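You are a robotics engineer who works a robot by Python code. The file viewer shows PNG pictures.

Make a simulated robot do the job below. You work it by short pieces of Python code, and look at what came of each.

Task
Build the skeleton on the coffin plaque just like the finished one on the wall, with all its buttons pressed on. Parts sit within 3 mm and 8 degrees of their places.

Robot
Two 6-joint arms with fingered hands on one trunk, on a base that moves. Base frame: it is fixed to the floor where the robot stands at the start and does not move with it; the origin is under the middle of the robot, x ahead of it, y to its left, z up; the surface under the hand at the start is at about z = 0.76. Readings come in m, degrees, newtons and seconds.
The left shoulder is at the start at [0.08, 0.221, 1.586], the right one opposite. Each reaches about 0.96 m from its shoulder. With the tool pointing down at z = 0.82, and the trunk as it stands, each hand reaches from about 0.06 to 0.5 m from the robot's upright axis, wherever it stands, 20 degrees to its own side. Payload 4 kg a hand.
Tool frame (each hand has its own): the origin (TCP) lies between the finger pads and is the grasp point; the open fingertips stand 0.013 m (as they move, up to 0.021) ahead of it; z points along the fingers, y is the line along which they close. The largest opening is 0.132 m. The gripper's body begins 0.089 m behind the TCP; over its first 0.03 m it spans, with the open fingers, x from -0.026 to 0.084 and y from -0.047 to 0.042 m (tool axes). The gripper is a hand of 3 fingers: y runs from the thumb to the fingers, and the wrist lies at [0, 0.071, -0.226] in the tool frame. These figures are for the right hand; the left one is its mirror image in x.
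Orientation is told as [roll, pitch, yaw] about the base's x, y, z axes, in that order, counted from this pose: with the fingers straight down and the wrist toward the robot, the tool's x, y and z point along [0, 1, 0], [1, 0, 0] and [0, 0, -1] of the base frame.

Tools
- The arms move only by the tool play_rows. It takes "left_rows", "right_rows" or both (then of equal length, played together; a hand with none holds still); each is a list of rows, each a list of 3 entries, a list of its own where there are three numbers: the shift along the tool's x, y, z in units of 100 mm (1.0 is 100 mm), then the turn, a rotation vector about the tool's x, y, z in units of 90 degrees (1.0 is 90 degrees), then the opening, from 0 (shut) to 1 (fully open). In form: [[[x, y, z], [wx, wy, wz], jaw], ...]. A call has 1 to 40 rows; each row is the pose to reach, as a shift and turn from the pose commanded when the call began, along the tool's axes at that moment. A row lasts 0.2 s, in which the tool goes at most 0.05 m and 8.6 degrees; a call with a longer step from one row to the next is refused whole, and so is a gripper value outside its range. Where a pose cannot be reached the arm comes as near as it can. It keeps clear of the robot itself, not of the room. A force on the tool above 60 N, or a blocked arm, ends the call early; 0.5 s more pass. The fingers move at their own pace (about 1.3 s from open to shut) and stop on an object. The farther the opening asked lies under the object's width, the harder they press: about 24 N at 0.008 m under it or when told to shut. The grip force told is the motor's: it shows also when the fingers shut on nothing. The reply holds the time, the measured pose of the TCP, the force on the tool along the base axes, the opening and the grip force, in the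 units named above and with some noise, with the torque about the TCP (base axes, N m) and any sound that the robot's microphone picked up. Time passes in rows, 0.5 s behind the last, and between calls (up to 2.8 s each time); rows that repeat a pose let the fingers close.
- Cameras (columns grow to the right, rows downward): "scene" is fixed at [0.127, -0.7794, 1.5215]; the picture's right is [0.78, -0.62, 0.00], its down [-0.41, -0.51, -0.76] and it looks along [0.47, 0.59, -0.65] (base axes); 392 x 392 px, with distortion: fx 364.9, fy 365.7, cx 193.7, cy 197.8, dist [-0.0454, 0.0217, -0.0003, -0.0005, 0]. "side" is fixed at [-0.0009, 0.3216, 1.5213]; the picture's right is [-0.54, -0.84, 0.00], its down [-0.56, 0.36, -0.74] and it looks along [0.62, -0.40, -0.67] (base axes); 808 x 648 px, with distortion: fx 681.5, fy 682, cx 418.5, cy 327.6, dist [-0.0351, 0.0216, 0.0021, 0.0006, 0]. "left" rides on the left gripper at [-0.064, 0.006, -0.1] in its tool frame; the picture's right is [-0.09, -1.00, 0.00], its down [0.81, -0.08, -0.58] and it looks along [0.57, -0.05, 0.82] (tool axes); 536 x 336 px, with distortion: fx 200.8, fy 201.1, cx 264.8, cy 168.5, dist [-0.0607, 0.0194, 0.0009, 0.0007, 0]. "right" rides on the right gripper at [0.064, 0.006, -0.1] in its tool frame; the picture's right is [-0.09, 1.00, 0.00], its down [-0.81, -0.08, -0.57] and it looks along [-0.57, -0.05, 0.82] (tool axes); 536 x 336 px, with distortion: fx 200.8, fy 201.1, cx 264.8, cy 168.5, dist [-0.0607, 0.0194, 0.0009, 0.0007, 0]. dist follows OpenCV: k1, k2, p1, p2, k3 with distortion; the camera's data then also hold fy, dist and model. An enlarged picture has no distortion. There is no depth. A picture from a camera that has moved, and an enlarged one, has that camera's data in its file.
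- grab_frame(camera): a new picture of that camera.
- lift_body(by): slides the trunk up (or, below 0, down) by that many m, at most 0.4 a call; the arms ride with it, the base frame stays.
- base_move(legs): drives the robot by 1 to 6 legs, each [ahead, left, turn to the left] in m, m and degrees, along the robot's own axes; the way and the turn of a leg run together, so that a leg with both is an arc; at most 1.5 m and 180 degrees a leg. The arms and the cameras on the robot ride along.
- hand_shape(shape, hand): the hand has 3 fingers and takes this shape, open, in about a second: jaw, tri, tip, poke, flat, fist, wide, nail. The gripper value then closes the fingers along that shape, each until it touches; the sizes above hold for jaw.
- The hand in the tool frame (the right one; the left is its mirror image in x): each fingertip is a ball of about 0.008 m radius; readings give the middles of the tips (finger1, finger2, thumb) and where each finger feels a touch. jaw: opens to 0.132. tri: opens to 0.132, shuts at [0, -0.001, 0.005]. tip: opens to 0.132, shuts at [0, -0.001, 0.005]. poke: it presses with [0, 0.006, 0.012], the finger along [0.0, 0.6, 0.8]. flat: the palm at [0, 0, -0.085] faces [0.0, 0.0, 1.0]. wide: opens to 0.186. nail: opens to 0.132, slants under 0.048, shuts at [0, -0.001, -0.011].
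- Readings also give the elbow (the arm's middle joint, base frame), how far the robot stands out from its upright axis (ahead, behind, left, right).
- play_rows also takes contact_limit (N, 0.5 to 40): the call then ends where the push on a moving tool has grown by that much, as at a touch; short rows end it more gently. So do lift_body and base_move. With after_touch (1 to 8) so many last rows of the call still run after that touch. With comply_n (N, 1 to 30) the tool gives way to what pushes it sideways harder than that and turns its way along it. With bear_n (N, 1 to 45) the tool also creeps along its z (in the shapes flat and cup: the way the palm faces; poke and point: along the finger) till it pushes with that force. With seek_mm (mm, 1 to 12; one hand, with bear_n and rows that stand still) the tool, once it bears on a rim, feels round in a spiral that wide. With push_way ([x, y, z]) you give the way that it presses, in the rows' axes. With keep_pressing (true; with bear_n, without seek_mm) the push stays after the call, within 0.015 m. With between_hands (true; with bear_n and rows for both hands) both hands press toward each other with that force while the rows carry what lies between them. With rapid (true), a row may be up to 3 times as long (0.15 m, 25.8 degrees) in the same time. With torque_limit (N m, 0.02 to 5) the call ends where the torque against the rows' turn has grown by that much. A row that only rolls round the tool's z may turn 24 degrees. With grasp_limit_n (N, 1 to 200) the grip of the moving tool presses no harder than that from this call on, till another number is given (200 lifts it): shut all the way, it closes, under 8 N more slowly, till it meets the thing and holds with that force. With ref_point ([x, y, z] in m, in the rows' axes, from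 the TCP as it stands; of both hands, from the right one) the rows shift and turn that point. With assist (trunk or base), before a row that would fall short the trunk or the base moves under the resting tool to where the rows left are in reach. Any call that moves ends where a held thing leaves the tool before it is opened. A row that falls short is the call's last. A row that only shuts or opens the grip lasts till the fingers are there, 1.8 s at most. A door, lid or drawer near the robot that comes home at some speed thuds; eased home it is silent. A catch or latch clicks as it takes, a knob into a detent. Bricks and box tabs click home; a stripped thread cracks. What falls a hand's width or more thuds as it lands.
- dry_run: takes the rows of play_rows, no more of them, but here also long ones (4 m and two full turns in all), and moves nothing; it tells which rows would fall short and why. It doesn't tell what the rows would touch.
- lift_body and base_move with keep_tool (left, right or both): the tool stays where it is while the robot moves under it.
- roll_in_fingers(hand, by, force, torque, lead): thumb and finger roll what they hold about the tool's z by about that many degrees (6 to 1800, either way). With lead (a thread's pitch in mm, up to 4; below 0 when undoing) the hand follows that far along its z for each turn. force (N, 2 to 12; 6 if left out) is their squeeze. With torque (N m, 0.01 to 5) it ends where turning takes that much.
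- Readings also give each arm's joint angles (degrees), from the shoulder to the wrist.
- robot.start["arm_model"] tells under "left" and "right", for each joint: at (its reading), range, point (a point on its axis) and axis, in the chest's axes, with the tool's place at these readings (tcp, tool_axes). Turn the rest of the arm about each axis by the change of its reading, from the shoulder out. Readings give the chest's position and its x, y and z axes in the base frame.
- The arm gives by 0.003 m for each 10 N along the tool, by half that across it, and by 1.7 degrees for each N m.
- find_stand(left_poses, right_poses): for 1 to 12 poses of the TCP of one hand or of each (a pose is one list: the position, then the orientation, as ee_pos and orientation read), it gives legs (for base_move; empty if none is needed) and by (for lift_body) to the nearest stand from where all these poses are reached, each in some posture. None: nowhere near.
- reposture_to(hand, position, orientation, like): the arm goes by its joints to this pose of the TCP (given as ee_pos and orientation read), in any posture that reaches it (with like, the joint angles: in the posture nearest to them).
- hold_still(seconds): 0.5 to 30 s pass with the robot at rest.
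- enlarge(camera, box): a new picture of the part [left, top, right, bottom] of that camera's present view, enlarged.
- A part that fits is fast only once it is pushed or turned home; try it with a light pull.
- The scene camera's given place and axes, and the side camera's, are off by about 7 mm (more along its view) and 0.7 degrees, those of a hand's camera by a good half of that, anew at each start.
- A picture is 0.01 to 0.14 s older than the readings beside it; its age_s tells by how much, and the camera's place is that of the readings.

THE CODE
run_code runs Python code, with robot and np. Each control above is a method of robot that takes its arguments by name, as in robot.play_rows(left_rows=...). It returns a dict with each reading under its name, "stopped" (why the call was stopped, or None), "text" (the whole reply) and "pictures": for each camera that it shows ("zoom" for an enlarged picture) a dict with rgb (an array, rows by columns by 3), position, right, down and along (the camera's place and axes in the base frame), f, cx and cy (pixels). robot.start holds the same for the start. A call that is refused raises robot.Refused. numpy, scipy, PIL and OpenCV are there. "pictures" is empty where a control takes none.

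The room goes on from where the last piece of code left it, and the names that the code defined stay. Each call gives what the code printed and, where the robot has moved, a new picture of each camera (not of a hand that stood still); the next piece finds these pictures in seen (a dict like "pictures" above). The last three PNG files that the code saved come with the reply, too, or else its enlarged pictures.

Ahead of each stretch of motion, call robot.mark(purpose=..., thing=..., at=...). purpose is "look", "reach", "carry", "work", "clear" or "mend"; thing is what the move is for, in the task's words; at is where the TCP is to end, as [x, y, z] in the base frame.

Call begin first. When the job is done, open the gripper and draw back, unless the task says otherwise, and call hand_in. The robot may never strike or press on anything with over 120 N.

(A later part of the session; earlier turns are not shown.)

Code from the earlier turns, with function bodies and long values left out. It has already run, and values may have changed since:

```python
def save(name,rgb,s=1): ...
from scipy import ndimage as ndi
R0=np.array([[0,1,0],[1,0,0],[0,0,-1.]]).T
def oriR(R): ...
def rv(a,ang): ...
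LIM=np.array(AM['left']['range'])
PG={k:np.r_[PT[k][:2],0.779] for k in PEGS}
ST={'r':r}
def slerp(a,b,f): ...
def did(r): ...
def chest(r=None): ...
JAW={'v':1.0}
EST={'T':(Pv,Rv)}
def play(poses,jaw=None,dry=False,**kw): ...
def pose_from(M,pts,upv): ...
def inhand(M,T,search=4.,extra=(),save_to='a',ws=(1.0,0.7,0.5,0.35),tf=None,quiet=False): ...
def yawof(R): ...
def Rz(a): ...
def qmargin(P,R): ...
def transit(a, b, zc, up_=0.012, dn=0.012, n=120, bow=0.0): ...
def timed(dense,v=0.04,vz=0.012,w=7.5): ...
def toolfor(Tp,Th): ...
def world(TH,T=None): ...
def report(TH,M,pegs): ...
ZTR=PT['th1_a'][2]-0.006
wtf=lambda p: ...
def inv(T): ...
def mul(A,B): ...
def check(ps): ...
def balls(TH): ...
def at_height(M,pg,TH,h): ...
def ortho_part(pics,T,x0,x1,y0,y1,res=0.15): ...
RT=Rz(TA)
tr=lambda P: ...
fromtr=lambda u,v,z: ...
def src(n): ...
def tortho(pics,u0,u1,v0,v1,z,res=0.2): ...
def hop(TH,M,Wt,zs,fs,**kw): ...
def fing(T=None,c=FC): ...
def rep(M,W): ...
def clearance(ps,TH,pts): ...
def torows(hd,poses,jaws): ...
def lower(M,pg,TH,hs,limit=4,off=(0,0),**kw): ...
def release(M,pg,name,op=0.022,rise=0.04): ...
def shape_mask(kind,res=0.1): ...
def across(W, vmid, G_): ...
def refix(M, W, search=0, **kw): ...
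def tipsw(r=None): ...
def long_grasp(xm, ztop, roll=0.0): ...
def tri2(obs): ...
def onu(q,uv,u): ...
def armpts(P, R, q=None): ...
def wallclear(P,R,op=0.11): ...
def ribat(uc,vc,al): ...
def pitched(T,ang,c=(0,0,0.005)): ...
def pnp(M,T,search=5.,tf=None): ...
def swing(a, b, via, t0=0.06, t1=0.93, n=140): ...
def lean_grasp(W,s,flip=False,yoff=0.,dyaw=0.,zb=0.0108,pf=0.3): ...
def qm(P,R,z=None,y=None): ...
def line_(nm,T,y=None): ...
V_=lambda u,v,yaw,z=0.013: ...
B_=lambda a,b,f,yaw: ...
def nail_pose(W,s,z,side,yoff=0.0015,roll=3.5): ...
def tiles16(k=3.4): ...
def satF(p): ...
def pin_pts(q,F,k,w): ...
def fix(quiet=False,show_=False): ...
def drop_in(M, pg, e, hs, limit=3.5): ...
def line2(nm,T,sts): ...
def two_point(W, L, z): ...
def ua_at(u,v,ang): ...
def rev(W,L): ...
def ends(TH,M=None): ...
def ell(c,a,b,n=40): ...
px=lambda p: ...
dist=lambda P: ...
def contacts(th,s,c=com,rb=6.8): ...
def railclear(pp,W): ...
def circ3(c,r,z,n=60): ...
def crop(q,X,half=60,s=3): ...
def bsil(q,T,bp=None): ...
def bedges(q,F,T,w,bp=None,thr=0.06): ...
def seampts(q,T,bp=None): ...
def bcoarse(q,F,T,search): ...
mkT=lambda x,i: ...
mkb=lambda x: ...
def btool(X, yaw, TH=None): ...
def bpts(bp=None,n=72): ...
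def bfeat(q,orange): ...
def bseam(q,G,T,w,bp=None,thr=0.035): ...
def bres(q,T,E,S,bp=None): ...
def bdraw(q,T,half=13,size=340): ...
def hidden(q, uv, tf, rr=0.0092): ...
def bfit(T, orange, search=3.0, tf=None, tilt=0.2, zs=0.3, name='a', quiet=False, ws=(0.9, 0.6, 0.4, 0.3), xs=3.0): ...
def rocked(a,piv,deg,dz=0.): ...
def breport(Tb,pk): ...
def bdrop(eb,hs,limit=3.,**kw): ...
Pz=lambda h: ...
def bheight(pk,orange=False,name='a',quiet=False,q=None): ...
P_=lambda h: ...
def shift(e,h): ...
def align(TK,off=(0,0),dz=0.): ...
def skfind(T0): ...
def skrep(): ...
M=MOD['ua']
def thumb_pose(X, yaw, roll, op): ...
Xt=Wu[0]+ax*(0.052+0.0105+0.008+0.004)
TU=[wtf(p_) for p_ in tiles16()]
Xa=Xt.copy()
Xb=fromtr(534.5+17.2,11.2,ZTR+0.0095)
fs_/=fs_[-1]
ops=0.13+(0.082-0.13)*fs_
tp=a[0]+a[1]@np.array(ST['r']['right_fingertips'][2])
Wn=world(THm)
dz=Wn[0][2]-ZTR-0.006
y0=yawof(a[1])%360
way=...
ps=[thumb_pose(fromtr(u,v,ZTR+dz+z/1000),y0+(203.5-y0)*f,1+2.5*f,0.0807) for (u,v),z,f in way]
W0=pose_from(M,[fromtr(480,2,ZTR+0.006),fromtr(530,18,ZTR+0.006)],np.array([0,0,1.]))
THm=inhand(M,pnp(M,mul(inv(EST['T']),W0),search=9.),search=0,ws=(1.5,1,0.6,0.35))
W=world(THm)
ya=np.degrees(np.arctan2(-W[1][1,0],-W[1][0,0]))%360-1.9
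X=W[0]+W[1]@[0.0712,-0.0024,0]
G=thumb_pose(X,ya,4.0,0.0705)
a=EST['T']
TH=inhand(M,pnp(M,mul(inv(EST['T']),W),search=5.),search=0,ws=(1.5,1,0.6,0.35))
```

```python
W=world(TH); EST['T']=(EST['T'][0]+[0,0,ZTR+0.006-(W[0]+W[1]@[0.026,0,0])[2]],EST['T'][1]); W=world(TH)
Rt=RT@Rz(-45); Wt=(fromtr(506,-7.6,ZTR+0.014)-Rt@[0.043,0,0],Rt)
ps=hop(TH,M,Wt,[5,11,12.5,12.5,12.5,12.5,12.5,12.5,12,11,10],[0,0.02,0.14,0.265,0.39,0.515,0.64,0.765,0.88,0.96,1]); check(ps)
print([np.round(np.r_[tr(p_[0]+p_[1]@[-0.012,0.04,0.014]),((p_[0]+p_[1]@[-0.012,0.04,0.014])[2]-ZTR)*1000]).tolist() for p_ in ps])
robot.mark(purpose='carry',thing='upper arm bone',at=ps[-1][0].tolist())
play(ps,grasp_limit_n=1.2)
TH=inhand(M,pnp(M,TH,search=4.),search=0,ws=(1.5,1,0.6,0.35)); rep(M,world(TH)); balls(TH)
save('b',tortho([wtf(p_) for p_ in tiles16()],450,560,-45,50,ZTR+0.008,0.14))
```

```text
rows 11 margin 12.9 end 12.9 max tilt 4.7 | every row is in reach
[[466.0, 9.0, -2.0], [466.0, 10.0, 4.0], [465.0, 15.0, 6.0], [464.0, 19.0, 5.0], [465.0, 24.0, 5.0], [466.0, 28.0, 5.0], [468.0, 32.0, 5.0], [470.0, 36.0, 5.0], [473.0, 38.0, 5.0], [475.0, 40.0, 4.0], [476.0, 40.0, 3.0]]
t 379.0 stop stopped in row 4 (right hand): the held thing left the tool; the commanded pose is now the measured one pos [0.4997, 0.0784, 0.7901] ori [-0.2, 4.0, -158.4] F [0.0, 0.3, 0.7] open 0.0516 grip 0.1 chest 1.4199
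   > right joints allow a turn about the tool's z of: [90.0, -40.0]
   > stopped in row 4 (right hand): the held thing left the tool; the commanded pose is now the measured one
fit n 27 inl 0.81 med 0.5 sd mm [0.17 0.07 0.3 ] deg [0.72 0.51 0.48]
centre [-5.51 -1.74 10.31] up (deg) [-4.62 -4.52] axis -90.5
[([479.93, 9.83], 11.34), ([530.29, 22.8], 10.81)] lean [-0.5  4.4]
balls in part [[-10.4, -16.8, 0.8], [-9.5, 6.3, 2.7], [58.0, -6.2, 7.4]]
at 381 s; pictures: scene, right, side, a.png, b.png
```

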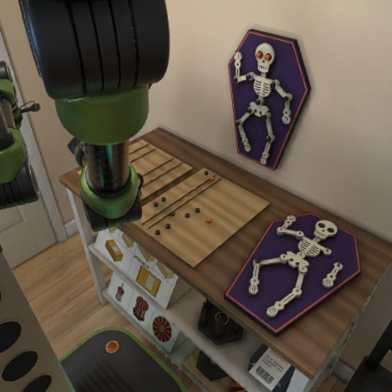

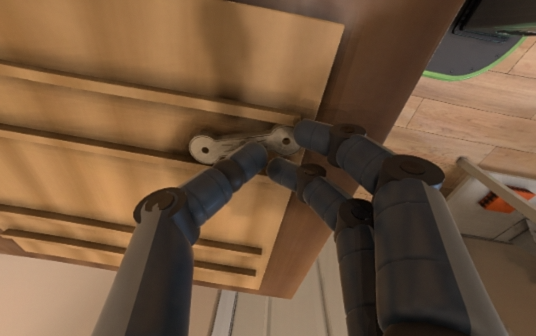

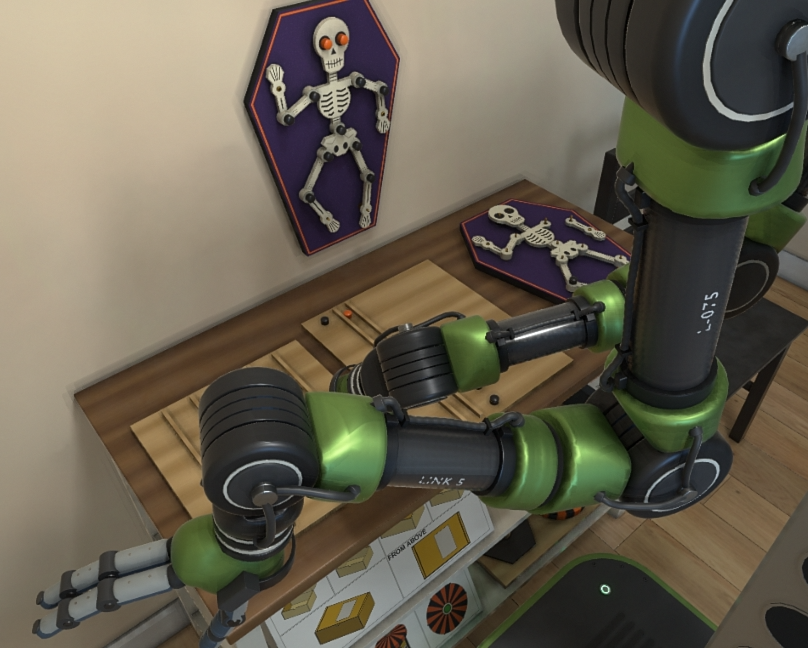

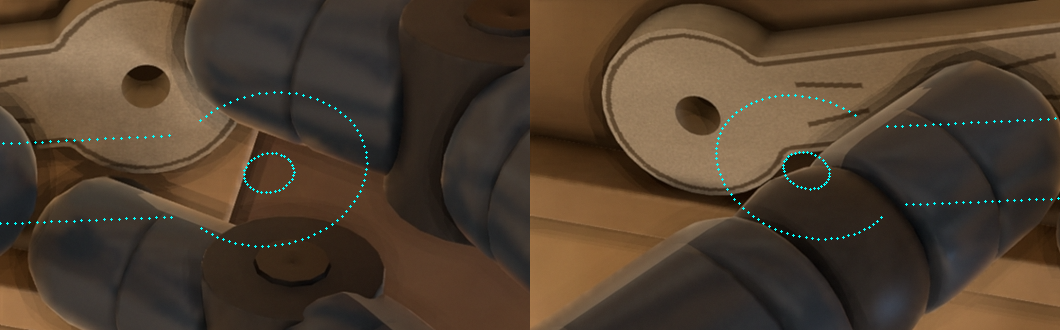

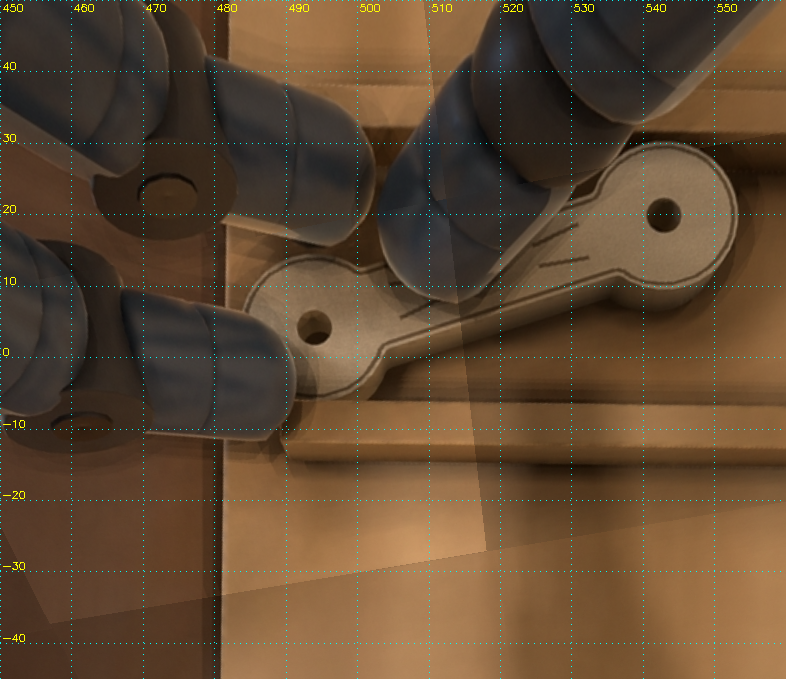

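```python
r=did(robot.hold_still(seconds=0.5)) if False else None
W0=pose_from(M,[fromtr(493.7,5.5,ZTR+0.006),fromtr(543,21,ZTR+0.006)],np.array([0,0,1.]))
THm=inhand(M,pnp(M,mul(inv(EST['T']),W0),search=5.),search=0,ws=(1.5,1,0.6,0.35)); rep(M,world(THm))
yy=0.068+(chest()[0][1]-0.069); print('stand y',yy)
for z in (1.38,1.42,1.47):
    print(z,'pick',[(y_,round(qm(fromtr(462,0,0.777),Rz(y_)@R0,z))) for y_ in (115,120,125,130,135,140,150)])
    print('   place',[(y_,round(qm(PG['elR']+[0,0,0.025],Rz(y_)@R0,z))) for y_ in (150,158,163,168,175,182,190,198)])
print(ST['r']['right_joint angles'],LIM.tolist())
```

```text
fit n 231 inl 0.98 med 0.2 sd mm [0.04 0.01 0.07] deg [0.1  0.1  0.06]
centre [  1.22 -13.59  15.32] up (deg) [-0.39 -4.1 ] axis -93.96
[([493.79, 4.75], 6.94), ([543.28, 20.72], 6.84)] lean [0.1 0.2]
stand y -0.2257
1.38 pick [(115, 4), (120, 5), (125, 7), (130, 9), (135, 10), (140, 13), (150, 17)]
   place [(150, 16), (158, 5), (163, -2), (168, -8), (175, 2), (182, 11), (190, 21), (198, 31)]
1.42 pick [(115, 9), (120, 12), (125, 15), (130, 17), (135, 18), (140, 20), (150, 24)]
   place [(150, 18), (158, 6), (163, -1), (168, -8), (175, 3), (182, 13), (190, 24), (198, 34)]
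1.47 pick [(115, -99), (120, -99), (125, -99), (130, -99), (135, -99), (140, -99), (150, 6)]
   place [(150, 21), (158, 8), (163, 0), (168, -8), (175, 4), (182, 16), (190, 28), (198, 39)]
[-65.8, 19.8, 0.0, 64.9, -39.1, -60.5, -115.1] [[-107.0, 107.0], [-66.0, 124.0], [0.0, 0.0], [2.0, 147.0], [-164.0, 164.0], [-115.0, 115.0], [-172.0, 172.0]]
at 381 s; pictures: a.png
```

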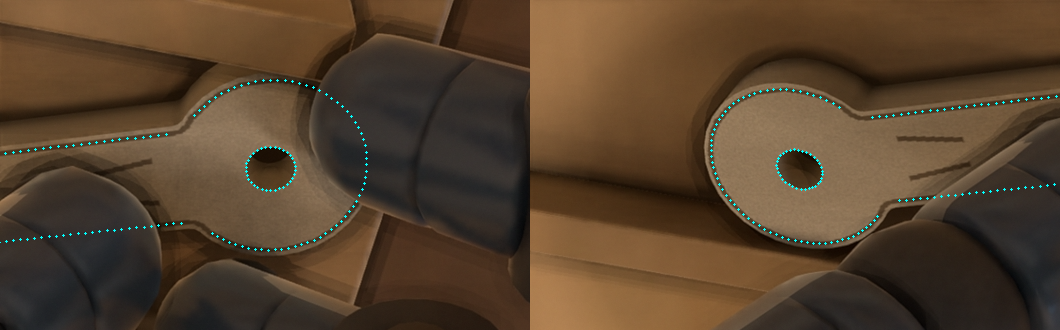

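```python
def zfix(THm,M,ztop):
    W=world(THm); EST['T']=(EST['T'][0]+[0,0,ztop-(W[0]+W[1]@M['holes'].mean(0))[2]],EST['T'][1]); return world(THm)
W=zfix(THm,M,ZTR+0.006); TU=[wtf(p_) for p_ in tiles16()]
def edge_u(TU,z,v0,v1,u0,u1):
    im=ortho_part(TU,(np.r_[0,0,z],RT),u0,u1,v0,v1,0.1).astype(float).mean(2).mean(0); g=ndi.gaussian_filter1d(im,3,order=1); return u0+0.1*np.argmax(g)
def edge_v(TU,z,u0,u1,v0,v1,sg=1):
    im=ortho_part(TU,(np.r_[0,0,z],RT),u0,u1,v0,v1,0.1).astype(float).mean(2).mean(1); g=-sg*ndi.gaussian_filter1d(im,3,order=1); return v1-0.1*np.argmax(g)
print('front edge',edge_u(TU,ZTR,-45,-25,470,492),edge_u(TU,ZTR,55,80,470,492),'right edge',edge_v(TU,ZTR,500,560,-62,-50))
save('a',np.hstack([tortho(TU,460,560,-65,50,z,0.18) for z in (ZTR,ZTR+0.008)])); rep(M,W); print(ST['r']['right_fingertips'],JAW)
```

```text
front edge 479.1 480.4 right edge -57.3
[([493.79, 4.75], 6.05), ([543.28, 20.72], 5.95)] lean [0.1 0.2]
[[0.0115, 0.0342, 0.0053], [-0.0117, 0.0335, 0.0053], [-0.0002, -0.0343, 0.005]] {'v': 0.0}
at 381 s; pictures: a.png
```

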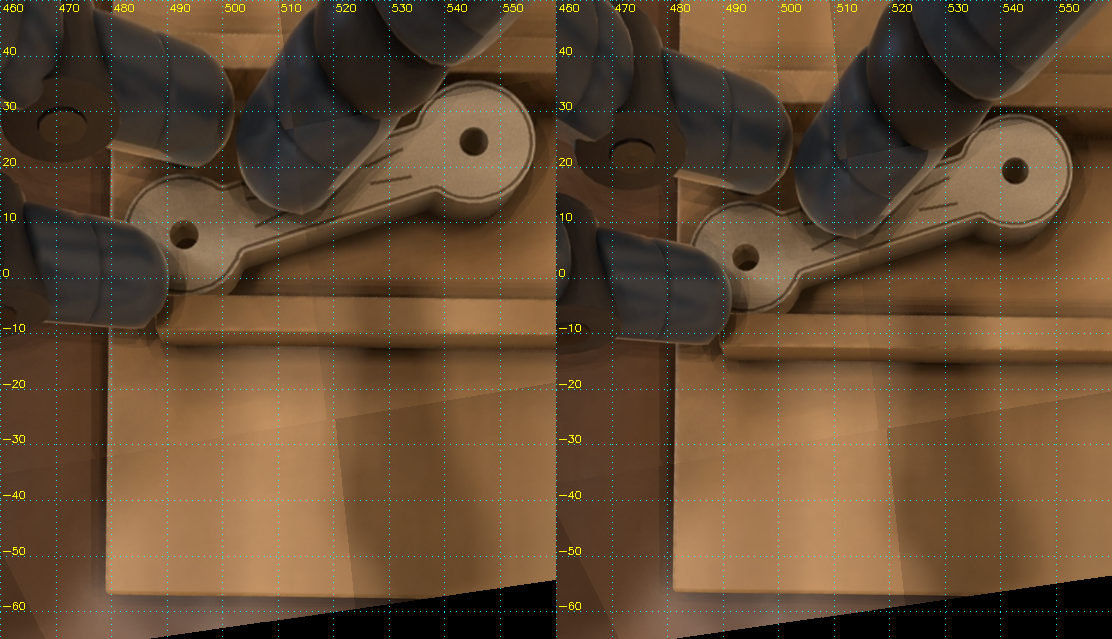

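```python
EU=479.6; a=EST['T']; op=0.085; y0=yawof(a[1])%360
G=thumb_pose(fromtr(564,21.3,ZTR+0.0105),190,0,op); up_=lambda p,z:(p[0]+[0,0,z],p[1])
ps=[up_(a,0.004),slerp(up_(a,0.006),up_(G,0.013),0.3),slerp(up_(a,0.006),up_(G,0.013),0.7),up_(G,0.013),up_(G,0.011),up_(G,0.005),G]
robot.mark(purpose='mend',thing='upper arm bone',at=G[0].tolist())
play(ps,jaw=[0.015,0.035,0.055,0.075,op,op,op],grasp_limit_n=200)
THm=inhand(M,pnp(M,mul(inv(EST['T']),W),search=5.),search=0,ws=(1.5,1,0.6,0.35),save_to=None); rep(M,world(THm)); balls(THm)
Wn=world(THm); print('moved?',(Wn[0]-W[0])*1000)
```

```text
t 382.9 stop None pos [0.508, 0.0875, 0.7843] ori [-0.1, -0.1, -169.6] F [0.7, 0.4, -1.1] open 0.0861 grip 0.1 chest 1.4199
   > right joints allow a turn about the tool's z of: [50.0, -50.0]
fit n 290 inl 0.97 med 0.2 sd mm [0.02 0.01 0.05] deg [0.08 0.1  0.04]
centre [ 5.28 -7.83  8.37] up (deg) [-0.54  0.04] axis -104.71
[([495.92, 6.65], 5.97), ([545.63, 21.89], 5.88)] lean [-0.1  0.5]
balls in part [[-31.9, 8.6, 2.6], [-25.8, 31.2, 2.7], [69.3, -6.1, 4.4]]
moved? [ 1.8529  2.173  -0.0814]
at 383 s; pictures: scene, right, side, 2801_zoom.png, 2803_zoom.png, 2804_zoom.png
```

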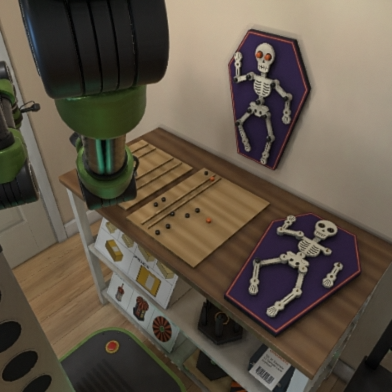

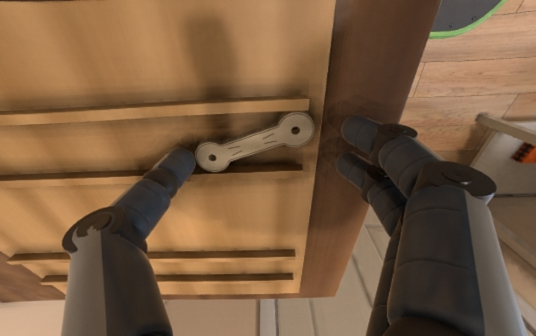

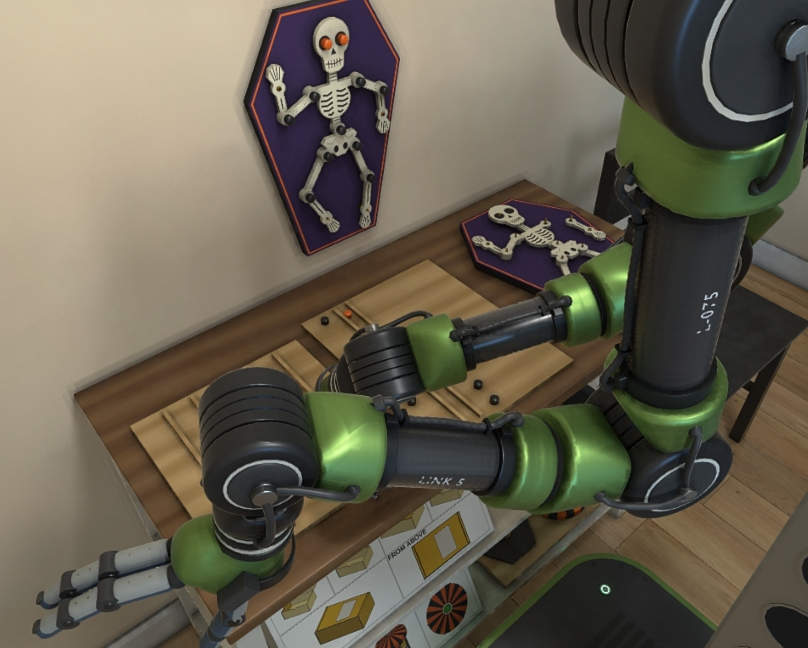

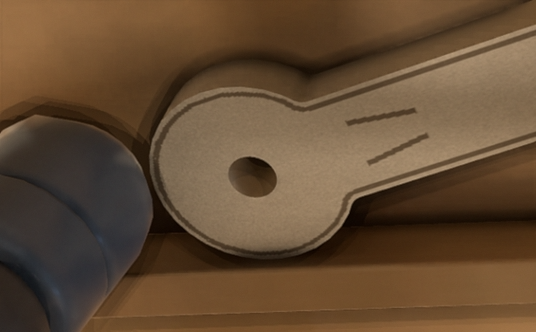

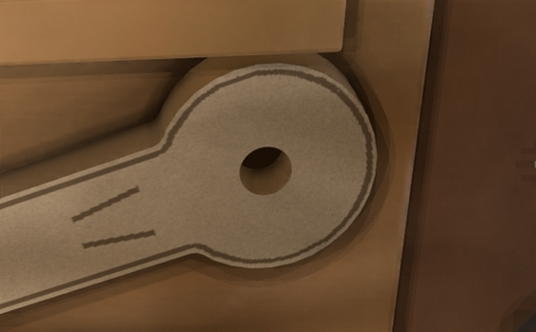

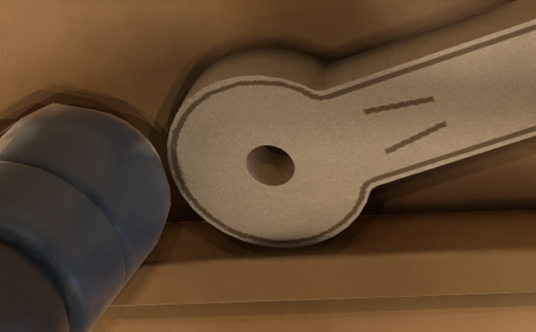

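```python
a=EST['T']; D=[(0,0.6),(-2,1.0),(-7,1.0),(-13,0.5),(-19,0),(-25,-0.6),(-30.5,-1.1),(-34.5,-1.5)]
ps=[(a[0]+RT@np.array([u,v,0])/1000,a[1]) for u,v in D]
robot.mark(purpose='work',thing='upper arm bone',at=ps[-1][0].tolist())
play(ps,bear_n=2)
W0=pose_from(M,[fromtr(467,-3,ZTR+0.006),fromtr(513,21,ZTR+0.006)],np.array([0,0,1.]))
THm=inhand(M,pnp(M,mul(inv(EST['T']),W0),search=9.),search=0,ws=(1.5,1,0.6,0.35)); W=zfix(THm,M,ZTR+0.006); rep(M,W); balls(THm)
TU=[wtf(p_) for p_ in tiles16()]; print('front edge',edge_u(TU,ZTR,-50,-30,470,492),edge_u(TU,ZTR,55,80,470,492))
save('b',tortho(TU,425,545,-50,50,ZTR,0.15))
```

```text
t 385.0 stop None pos [0.4745, 0.081, 0.7828] ori [0.0, 0.1, -169.4] F [0.6, 0.8, 1.1] open 0.085 grip 0.1 chest 1.4199
   > right_touch: [-, -, [0.0019, -0.057, 0.0132]]
   > right joints allow a turn about the tool's z of: [60.0, -50.0]
fit n 278 inl 0.96 med 0.23 sd mm [0.02 0.01 0.05] deg [0.07 0.12 0.04]
centre [ 9.77 -8.92  6.57] up (deg) [-0.58 -0.11] axis -112.04
[([464.52, -3.02], 6.1), ([511.66, 18.93], 5.9)] lean [-0.   0.6]
balls in part [[-29.7, 20.6, 0.6], [-20.7, 42.2, 0.8], [69.3, -6.9, 3.4]]
front edge 479.7 479.6
at 385 s; pictures: scene, right, side, a.png, b.png
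```

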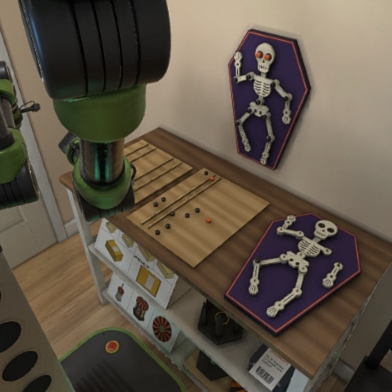

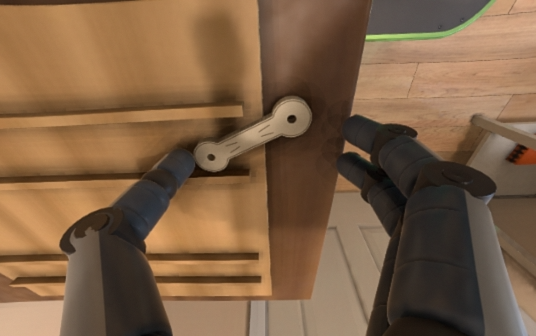

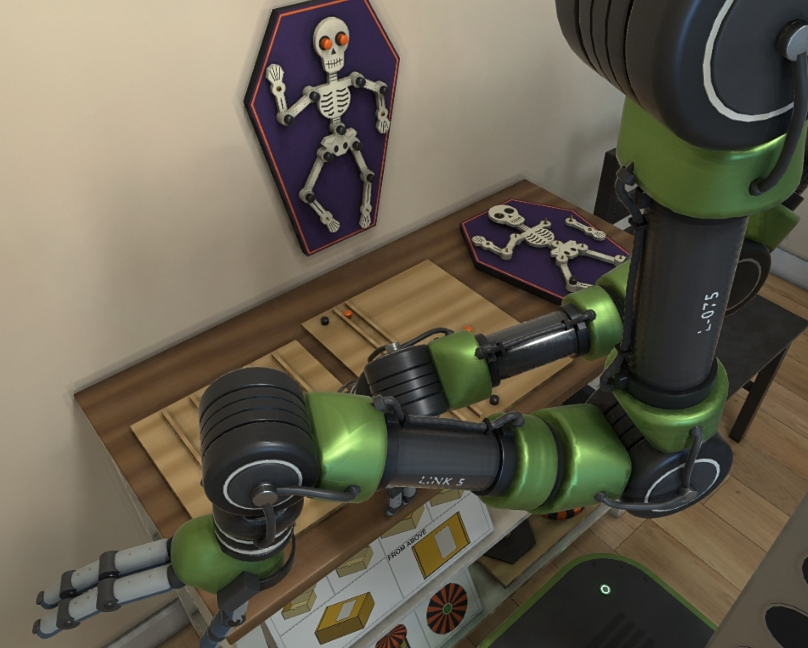

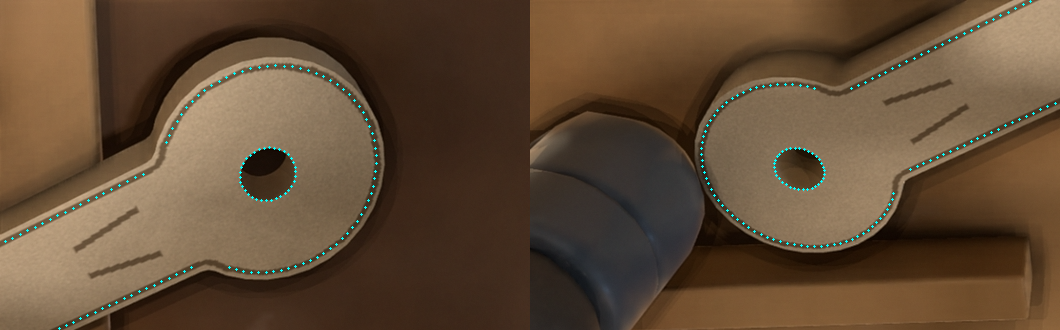

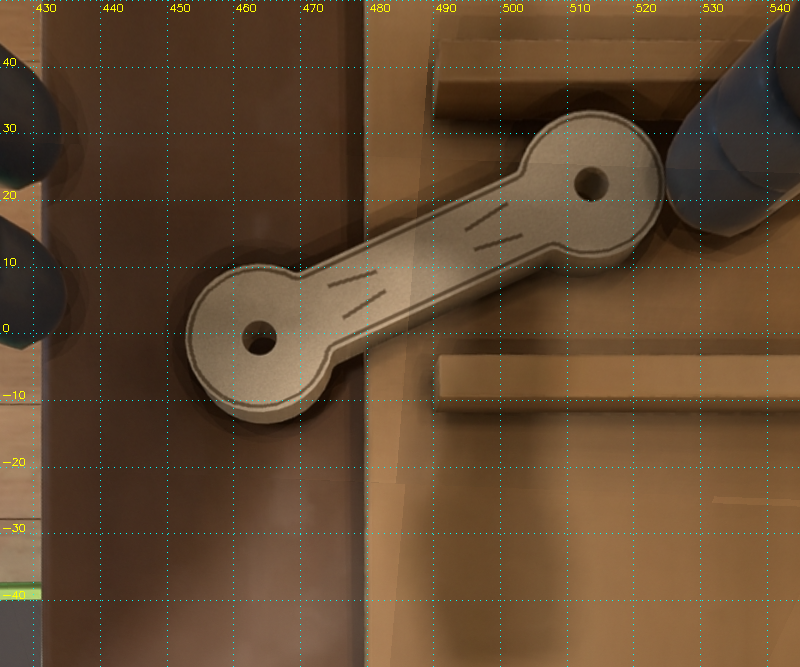

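```python
def disc_grasp(phi,ztop=0.0015,yc=0.002):
    c,s=np.cos(np.radians(phi)),np.sin(np.radians(phi)); ex=np.array([-s,c,0]); ez=np.array([0,0,-1.]); R=rv([1,0,0],np.radians(2.0))@np.c_[ex,np.cross(ez,ex),ez]
    return np.array([0,yc,ztop]),R
THD=disc_grasp(84); a=EST['T']; d=RT@np.array([-0.003,-0.0003,0]); W1=(W[0]+d,Rz(np.degrees(np.arctan2(W[1][1,0],W[1][0,0])))); G=toolfor(W1,THD); print(oriR(G[1]),qmargin(*G))
a1=(a[0]+d,a[1]); ps=[a1]+timed(transit((a1[0]+RT@[0.001,0,0.002],a[1]),(G[0]+[0,0,0.019],G[1]),0.8),v=0.03); check(ps)
robot.mark(purpose='reach',thing='upper arm bone',at=G[0].tolist())
js=np.r_[[0.085]*3,np.linspace(0.085,0.026,len(ps)-4),0.026]
play(ps,jaw=js)
THm=inhand(M,pnp(M,mul(inv(EST['T']),W1),search=7.),search=0,ws=(1.5,1,0.6,0.35)); W=zfix(THm,M,ZTR+0.006); rep(M,W); balls(THm)
TU=[wtf(p_) for p_ in tiles16()]; save('b',tortho(TU,425,545,-50,50,ZTR,0.15))
```

```text
[  0.      -2.     116.6439] 12.618872787884783
rows 14 margin 7.6 end 8.2 max tilt 2.3 | every row is in reach
t 388.4 stop None pos [0.4607, 0.0575, 0.7943] ori [-0.1, -2.0, 116.6] F [-0.2, 0.3, 0.3] open 0.0243 grip 0.0 chest 1.4199
   > right joints allow a turn about the tool's z of: [220.0, -120.0]
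fit n 275 inl 0.99 med 0.15 sd mm [0.05 0.01 0.08] deg [0.15 0.07 0.02]
centre [-26.29   3.3   20.04] up (deg) [0.03 1.95] axis 170.71
[([462.85, -5.24], 5.98), ([508.65, 19.38], 6.02)] lean [-0.  -0.1]
balls in part [[-9.2, 22.4, 15.3], [14.7, 18.0, 15.1], [-3.5, -20.4, 15.4]]
at 388 s; pictures: scene, right, side, a.png, b.png
```

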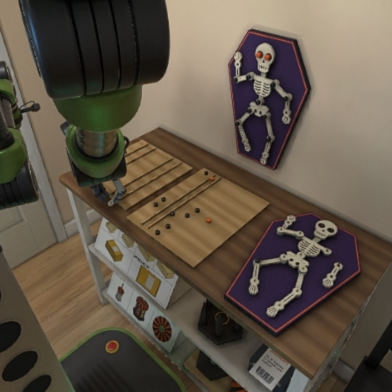

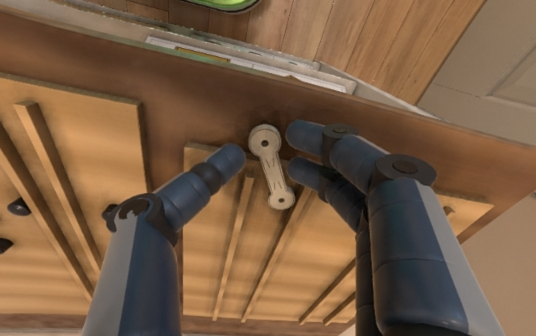

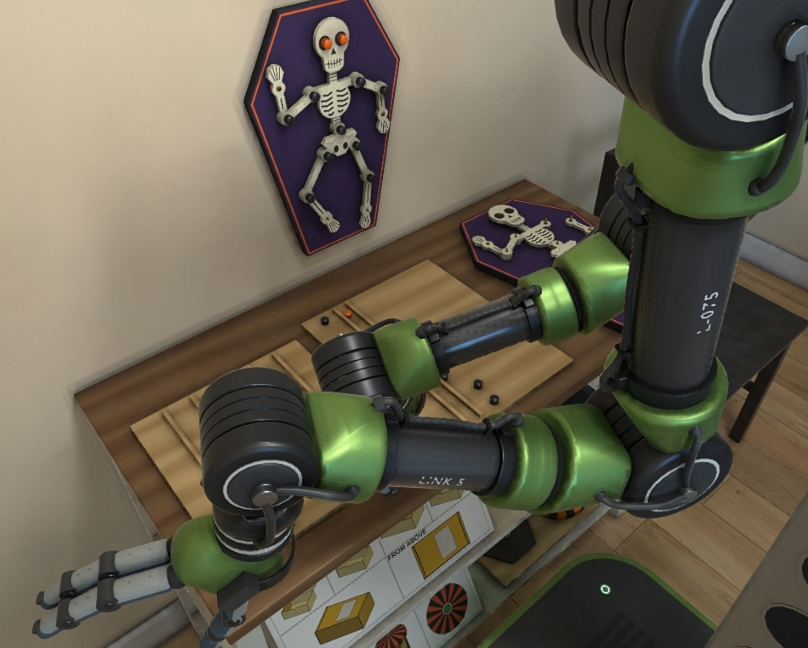

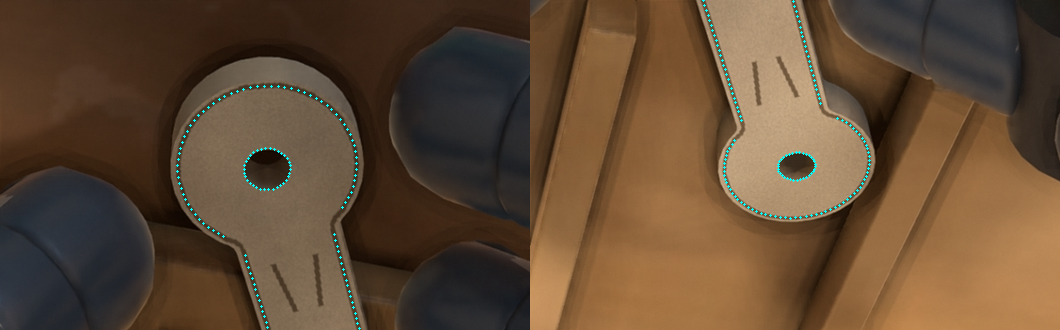

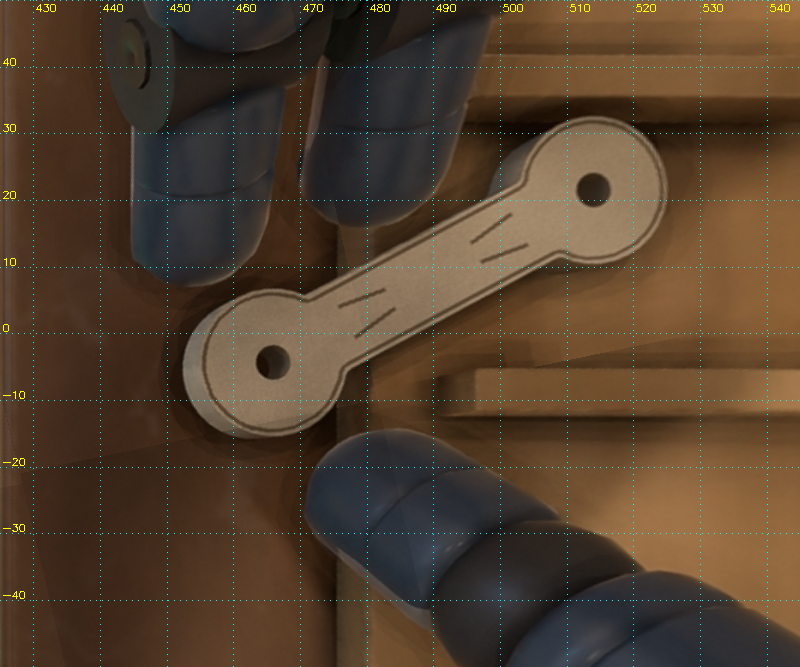

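```python
THD=disc_grasp(83,yc=0.0015); W1=(W[0],Rz(np.degrees(np.arctan2(W[1][1,0],W[1][0,0])))); G=toolfor(W1,THD)
play([(G[0]+[0,0,z],G[1]) for z in (0.014,0.009,0.004,0.001,0.0003)],jaw=[0.024]*5,contact_limit=3)
THm=inhand(M,pnp(M,mul(inv(EST['T']),W1),search=4.),search=0,ws=(1.5,1,0.6,0.35),save_to=None); balls(THm)
dep=np.mean([(THm[1].T@(np.array(c_)-THm[0]))[2] for c_ in ST['r']['right_fingertips']])*1000; print('depth',dep)
if -4.8<dep<-1.5:
    a=EST['T']; play([a]*2,jaw=[0,0],grasp_limit_n=2.5); TH=inhand(M,pnp(M,THm,search=4.),search=0,ws=(1.5,1,0.6,0.35)); balls(TH)
```

```text
t 389.7 stop None pos [0.4625, 0.056, 0.7774] ori [-0.1, -1.9, 118.7] F [0.1, 0.3, -0.3] open 0.0235 grip 0.1 chest 1.4199
   > right joints allow a turn about the tool's z of: [220.0, -120.0]
fit n 269 inl 0.98 med 0.19 sd mm [0.05 0.   0.06] deg [0.12 0.05 0.01]
centre [-26.44   4.31   1.96] up (deg) [0.11 1.93] axis 172.76
balls in part [[-10.2, 20.7, -2.7], [13.8, 17.2, -3.0], [-2.9, -21.8, -2.6]]
depth -2.784334963224465
t 390.9 stop None pos [0.4612, 0.0564, 0.7779] ori [-0.1, -1.9, 118.7] F [-0.1, 0.3, -0.6] open 0.0121 grip 3.0 chest 1.4199
   > left_mean force: [-0.14, -0.01, -0.01]
   > right_mean force: [-0.08, 0.01, 0.27]
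   > right_touch: [[0.0075, 0.0091, 0.0051], [-0.0095, 0.0104, 0.0047], [-0.0022, -0.0072, 0.005]]
   > right joints allow a turn about the tool's z of: [220.0, -120.0]
fit n 263 inl 0.94 med 0.21 sd mm [0.05 0.01 0.07] deg [0.13 0.05 0.01]
centre [-27.31   3.31   1.76] up (deg) [1.14 4.25] axis 177.32
balls in part [[-13.6, 12.5, -2.3], [10.8, 12.3, -3.1], [-2.2, -17.2, -3.6]]
at 391 s; pictures: scene, right, side, a.png
```

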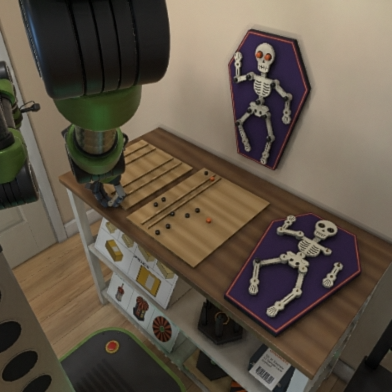

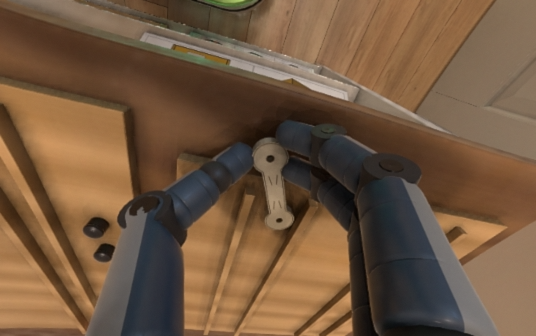

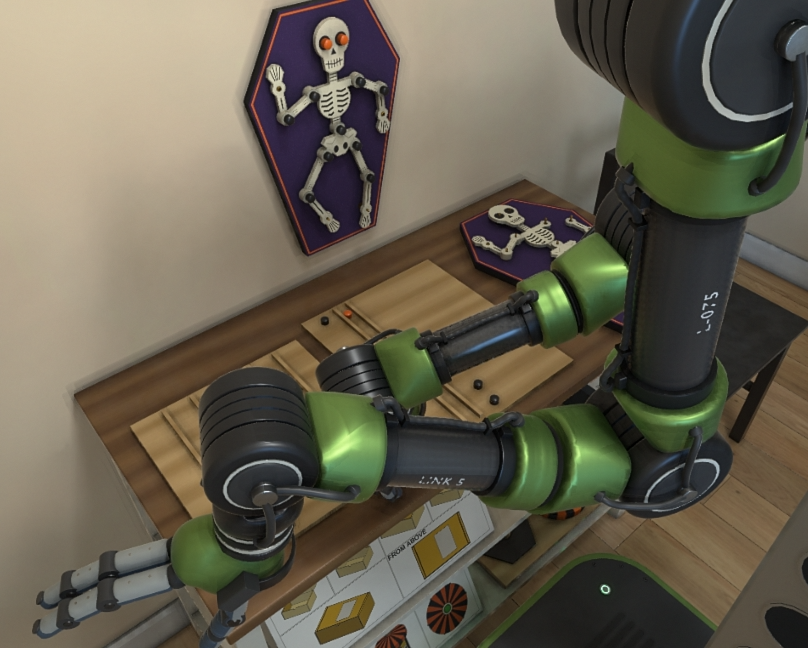

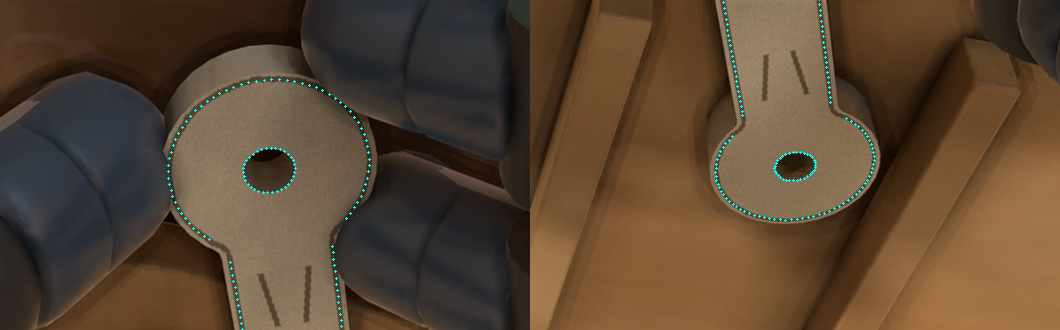

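```python
pg=['elR','shR']; b=at_height(M,pg,TH,32.5); ps2=timed(transit(EST['T'],b,0.838),v=0.043); check(ps2); print(oriR(b[1]))
robot.mark(purpose='carry',thing='upper arm bone',at=b[0].tolist())
n0=3; play(ps2[:n0]); TH2=inhand(M,pnp(M,TH,search=4.),search=0,ws=(1.5,1,0.6,0.35),save_to=None); balls(TH2); ends(TH); ends(TH2)
if np.linalg.norm((TH2[0]+TH2[1]@M['holes'][1])-(TH[0]+TH[1]@M['holes'][1]))<0.003:
    TH=TH2; b=at_height(M,pg,TH,32.5); ps2=timed(transit(EST['T'],b,0.84),v=0.043); check(ps2); play(ps2)
    T=fix(show_=True); TH=inhand(M,pnp(M,TH,search=4.),search=0,ws=(1.5,1,0.6,0.35),save_to=None); balls(TH); ends(TH); e=report(TH,M,pg)
```

```text
rows 24 margin 4.8 end 8.8 max tilt 7.7 | every row is in reach
[  1.1414  -4.2538 154.9539]
t 392.1 stop None pos [0.462, 0.0564, 0.806] ori [-2.5, -2.1, 119.6] F [0.6, -0.5, -1.0] open 0.012 grip 2.7 chest 1.4199
   > right_touch: [[0.0077, 0.0094, 0.0056], [-0.0087, 0.0098, 0.0049], [-0.0013, -0.0079, 0.0052]]
   > right joints allow a turn about the tool's z of: [220.0, -120.0]
fit n 267 inl 0.94 med 0.2 sd mm [0.05 0.01 0.07] deg [0.13 0.05 0.01]
centre [-27.39   3.31   2.25] up (deg) [0.17 4.43] axis 177.26
balls in part [[-13.6, 12.5, -2.4], [10.8, 12.3, -2.8], [-2.3, -17.2, -3.6]]
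holes in tool [[-1.34, 2.09, 2.19], [-53.28, 4.53, 1.33]]
holes in tool [[-1.42, 2.07, 2.23], [-53.36, 4.56, 2.27]]
rows 22 margin 4.3 end 8.5 max tilt 7.0 | every row is in reach
t 397.4 stop None pos [0.7854, -0.546, 0.8172] ori [-0.2, -4.4, 154.7] F [0.0, 0.4, -0.3] open 0.0123 grip 2.7 chest 1.4201
   > right_touch: [[0.0069, 0.0088, 0.005], [-0.0093, 0.0096, 0.0049], [-0.0008, -0.0089, 0.0046]]
   > right joints allow a turn about the tool's z of: [130.0, 0.0]
fix: lines [0, 1] pegs ['eyeL', 'eyeR', 'hipL', 'hipR', 'knR', 'shL'] parts ['faR', 'pel', 'rib', 'shL', 'shR', 'sk', 'thL', 'thR', 'uaL'] med 0.16 sd [0.09 0.05 0.06] pose [ 0.783  -0.5458  0.8167] [ -0.33  -4.38 154.7 ] vs est [-0.58 -1.51 -1.79]
fit n 263 inl 0.95 med 0.22 sd mm [0.05 0.01 0.07] deg [0.13 0.05 0.01]
centre [-27.64   2.76   1.74] up (deg) [1.32 3.34] axis 177.4
balls in part [[-14.0, 12.9, -2.3], [11.3, 13.0, -2.5], [-2.6, -17.0, -2.4]]
holes in tool [[-1.67, 1.58, 2.27], [-53.61, 3.94, 1.21]]
underside holes vs pegs [[-0.03, -1.26, 30.65], [0.34, -1.45, 32.19]] tilt [ 0.23 -1.93]
at 397 s; pictures: scene, right, side, r.png
```

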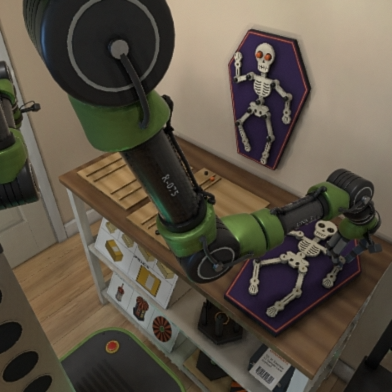

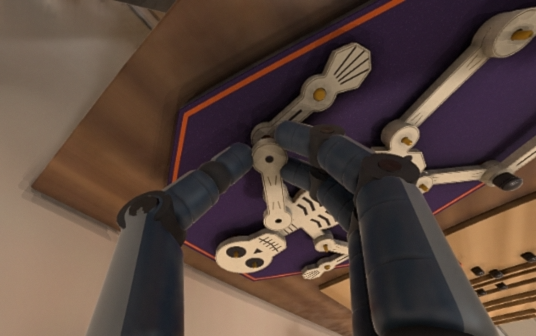

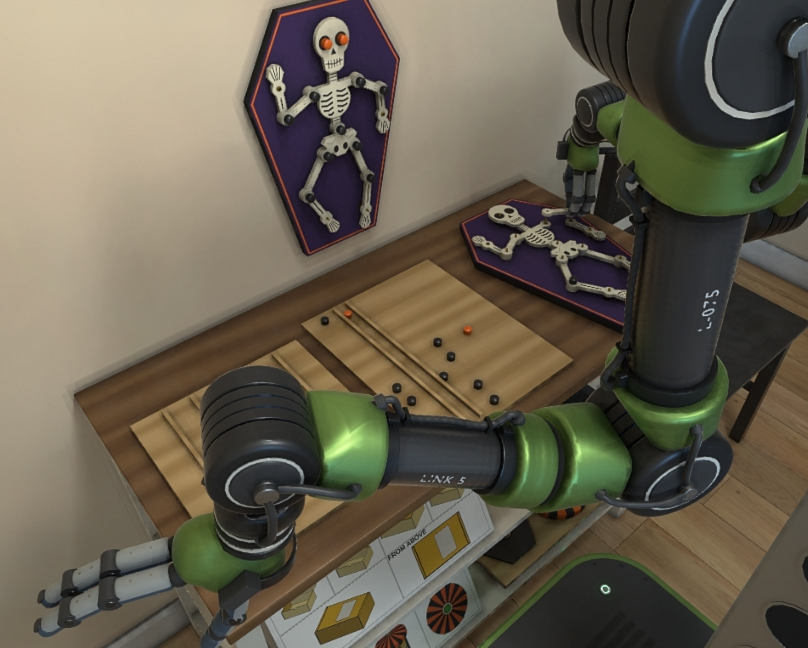

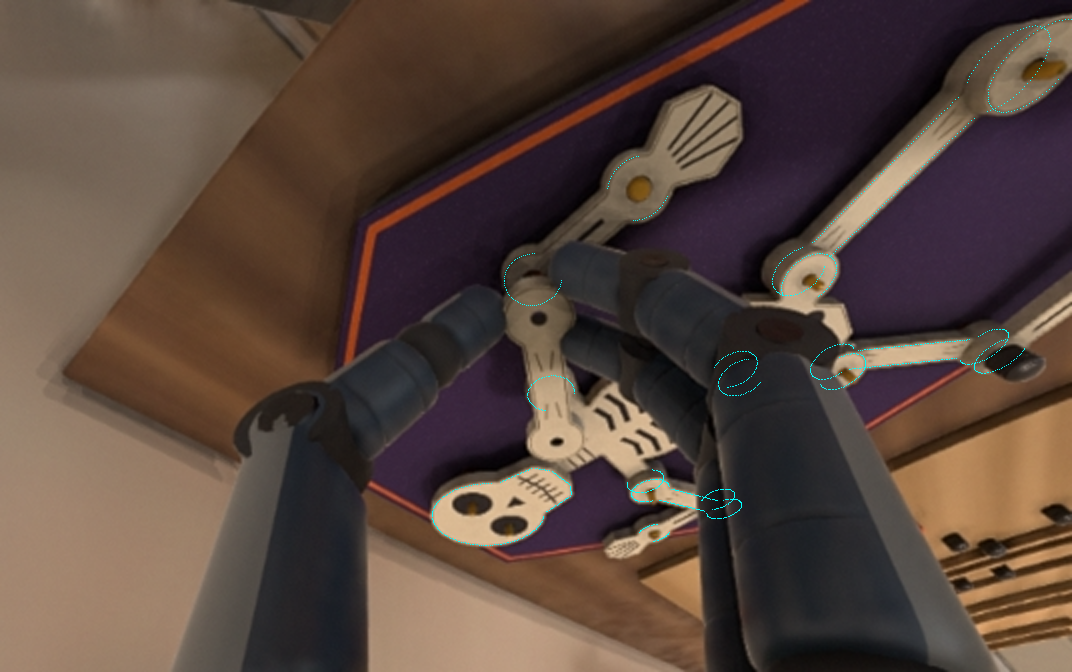

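```python
def mm():
    global TH,e
    fix(); TH=inhand(M,pnp(M,TH,search=3.),search=0,ws=(1.5,1,0.6,0.35),quiet=True); e=report(TH,M,pg)
def stage(e,h,g=0.5,limit=2.5):
    a=EST['T']; e=np.atleast_2d(e); d=np.r_[-g*e[:,:2].mean(0),h-e[:,2].mean()]/1000
    return play([(a[0]+d*[1,1,0.3],a[1]),(a[0]+d*[1,1,0.65],a[1]),(a[0]+d,a[1])],contact_limit=limit)
shift(e,26.2); mm()
if np.linalg.norm(e[:,:2],axis=1).max()<1.4: stage(e,21.2); mm(); balls(TH)
```

```text
t 398.3 stop None pos [0.7846, -0.5412, 0.8118] ori [-0.2, -4.4, 154.7] F [-0.1, 0.2, -0.5] open 0.0123 grip 2.5 chest 1.4201
   > right_touch: [[0.0075, 0.009, 0.0047], [-0.01, 0.0092, 0.0051], [-0.0015, -0.009, 0.0049]]
   > right joints allow a turn about the tool's z of: [340.0, 0.0]
fix: lines [0, 1, 5] pegs ['eyeL', 'eyeR', 'hipL', 'hipR', 'shL'] parts ['faR', 'pel', 'rib', 'shL', 'shR', 'sk', 'thL', 'thR', 'uaL'] med 0.17 sd [0.1  0.05 0.06] pose [ 0.7827 -0.5424  0.8116] [ -0.36  -4.39 154.73] vs est [-0.12  2.11  0.12]
underside holes vs pegs [[-0.31, 2.22, 25.54], [0.05, 2.04, 27.1]] tilt [ 0.23 -1.97]
at 398 s; pictures: scene, right, side, a.png
```

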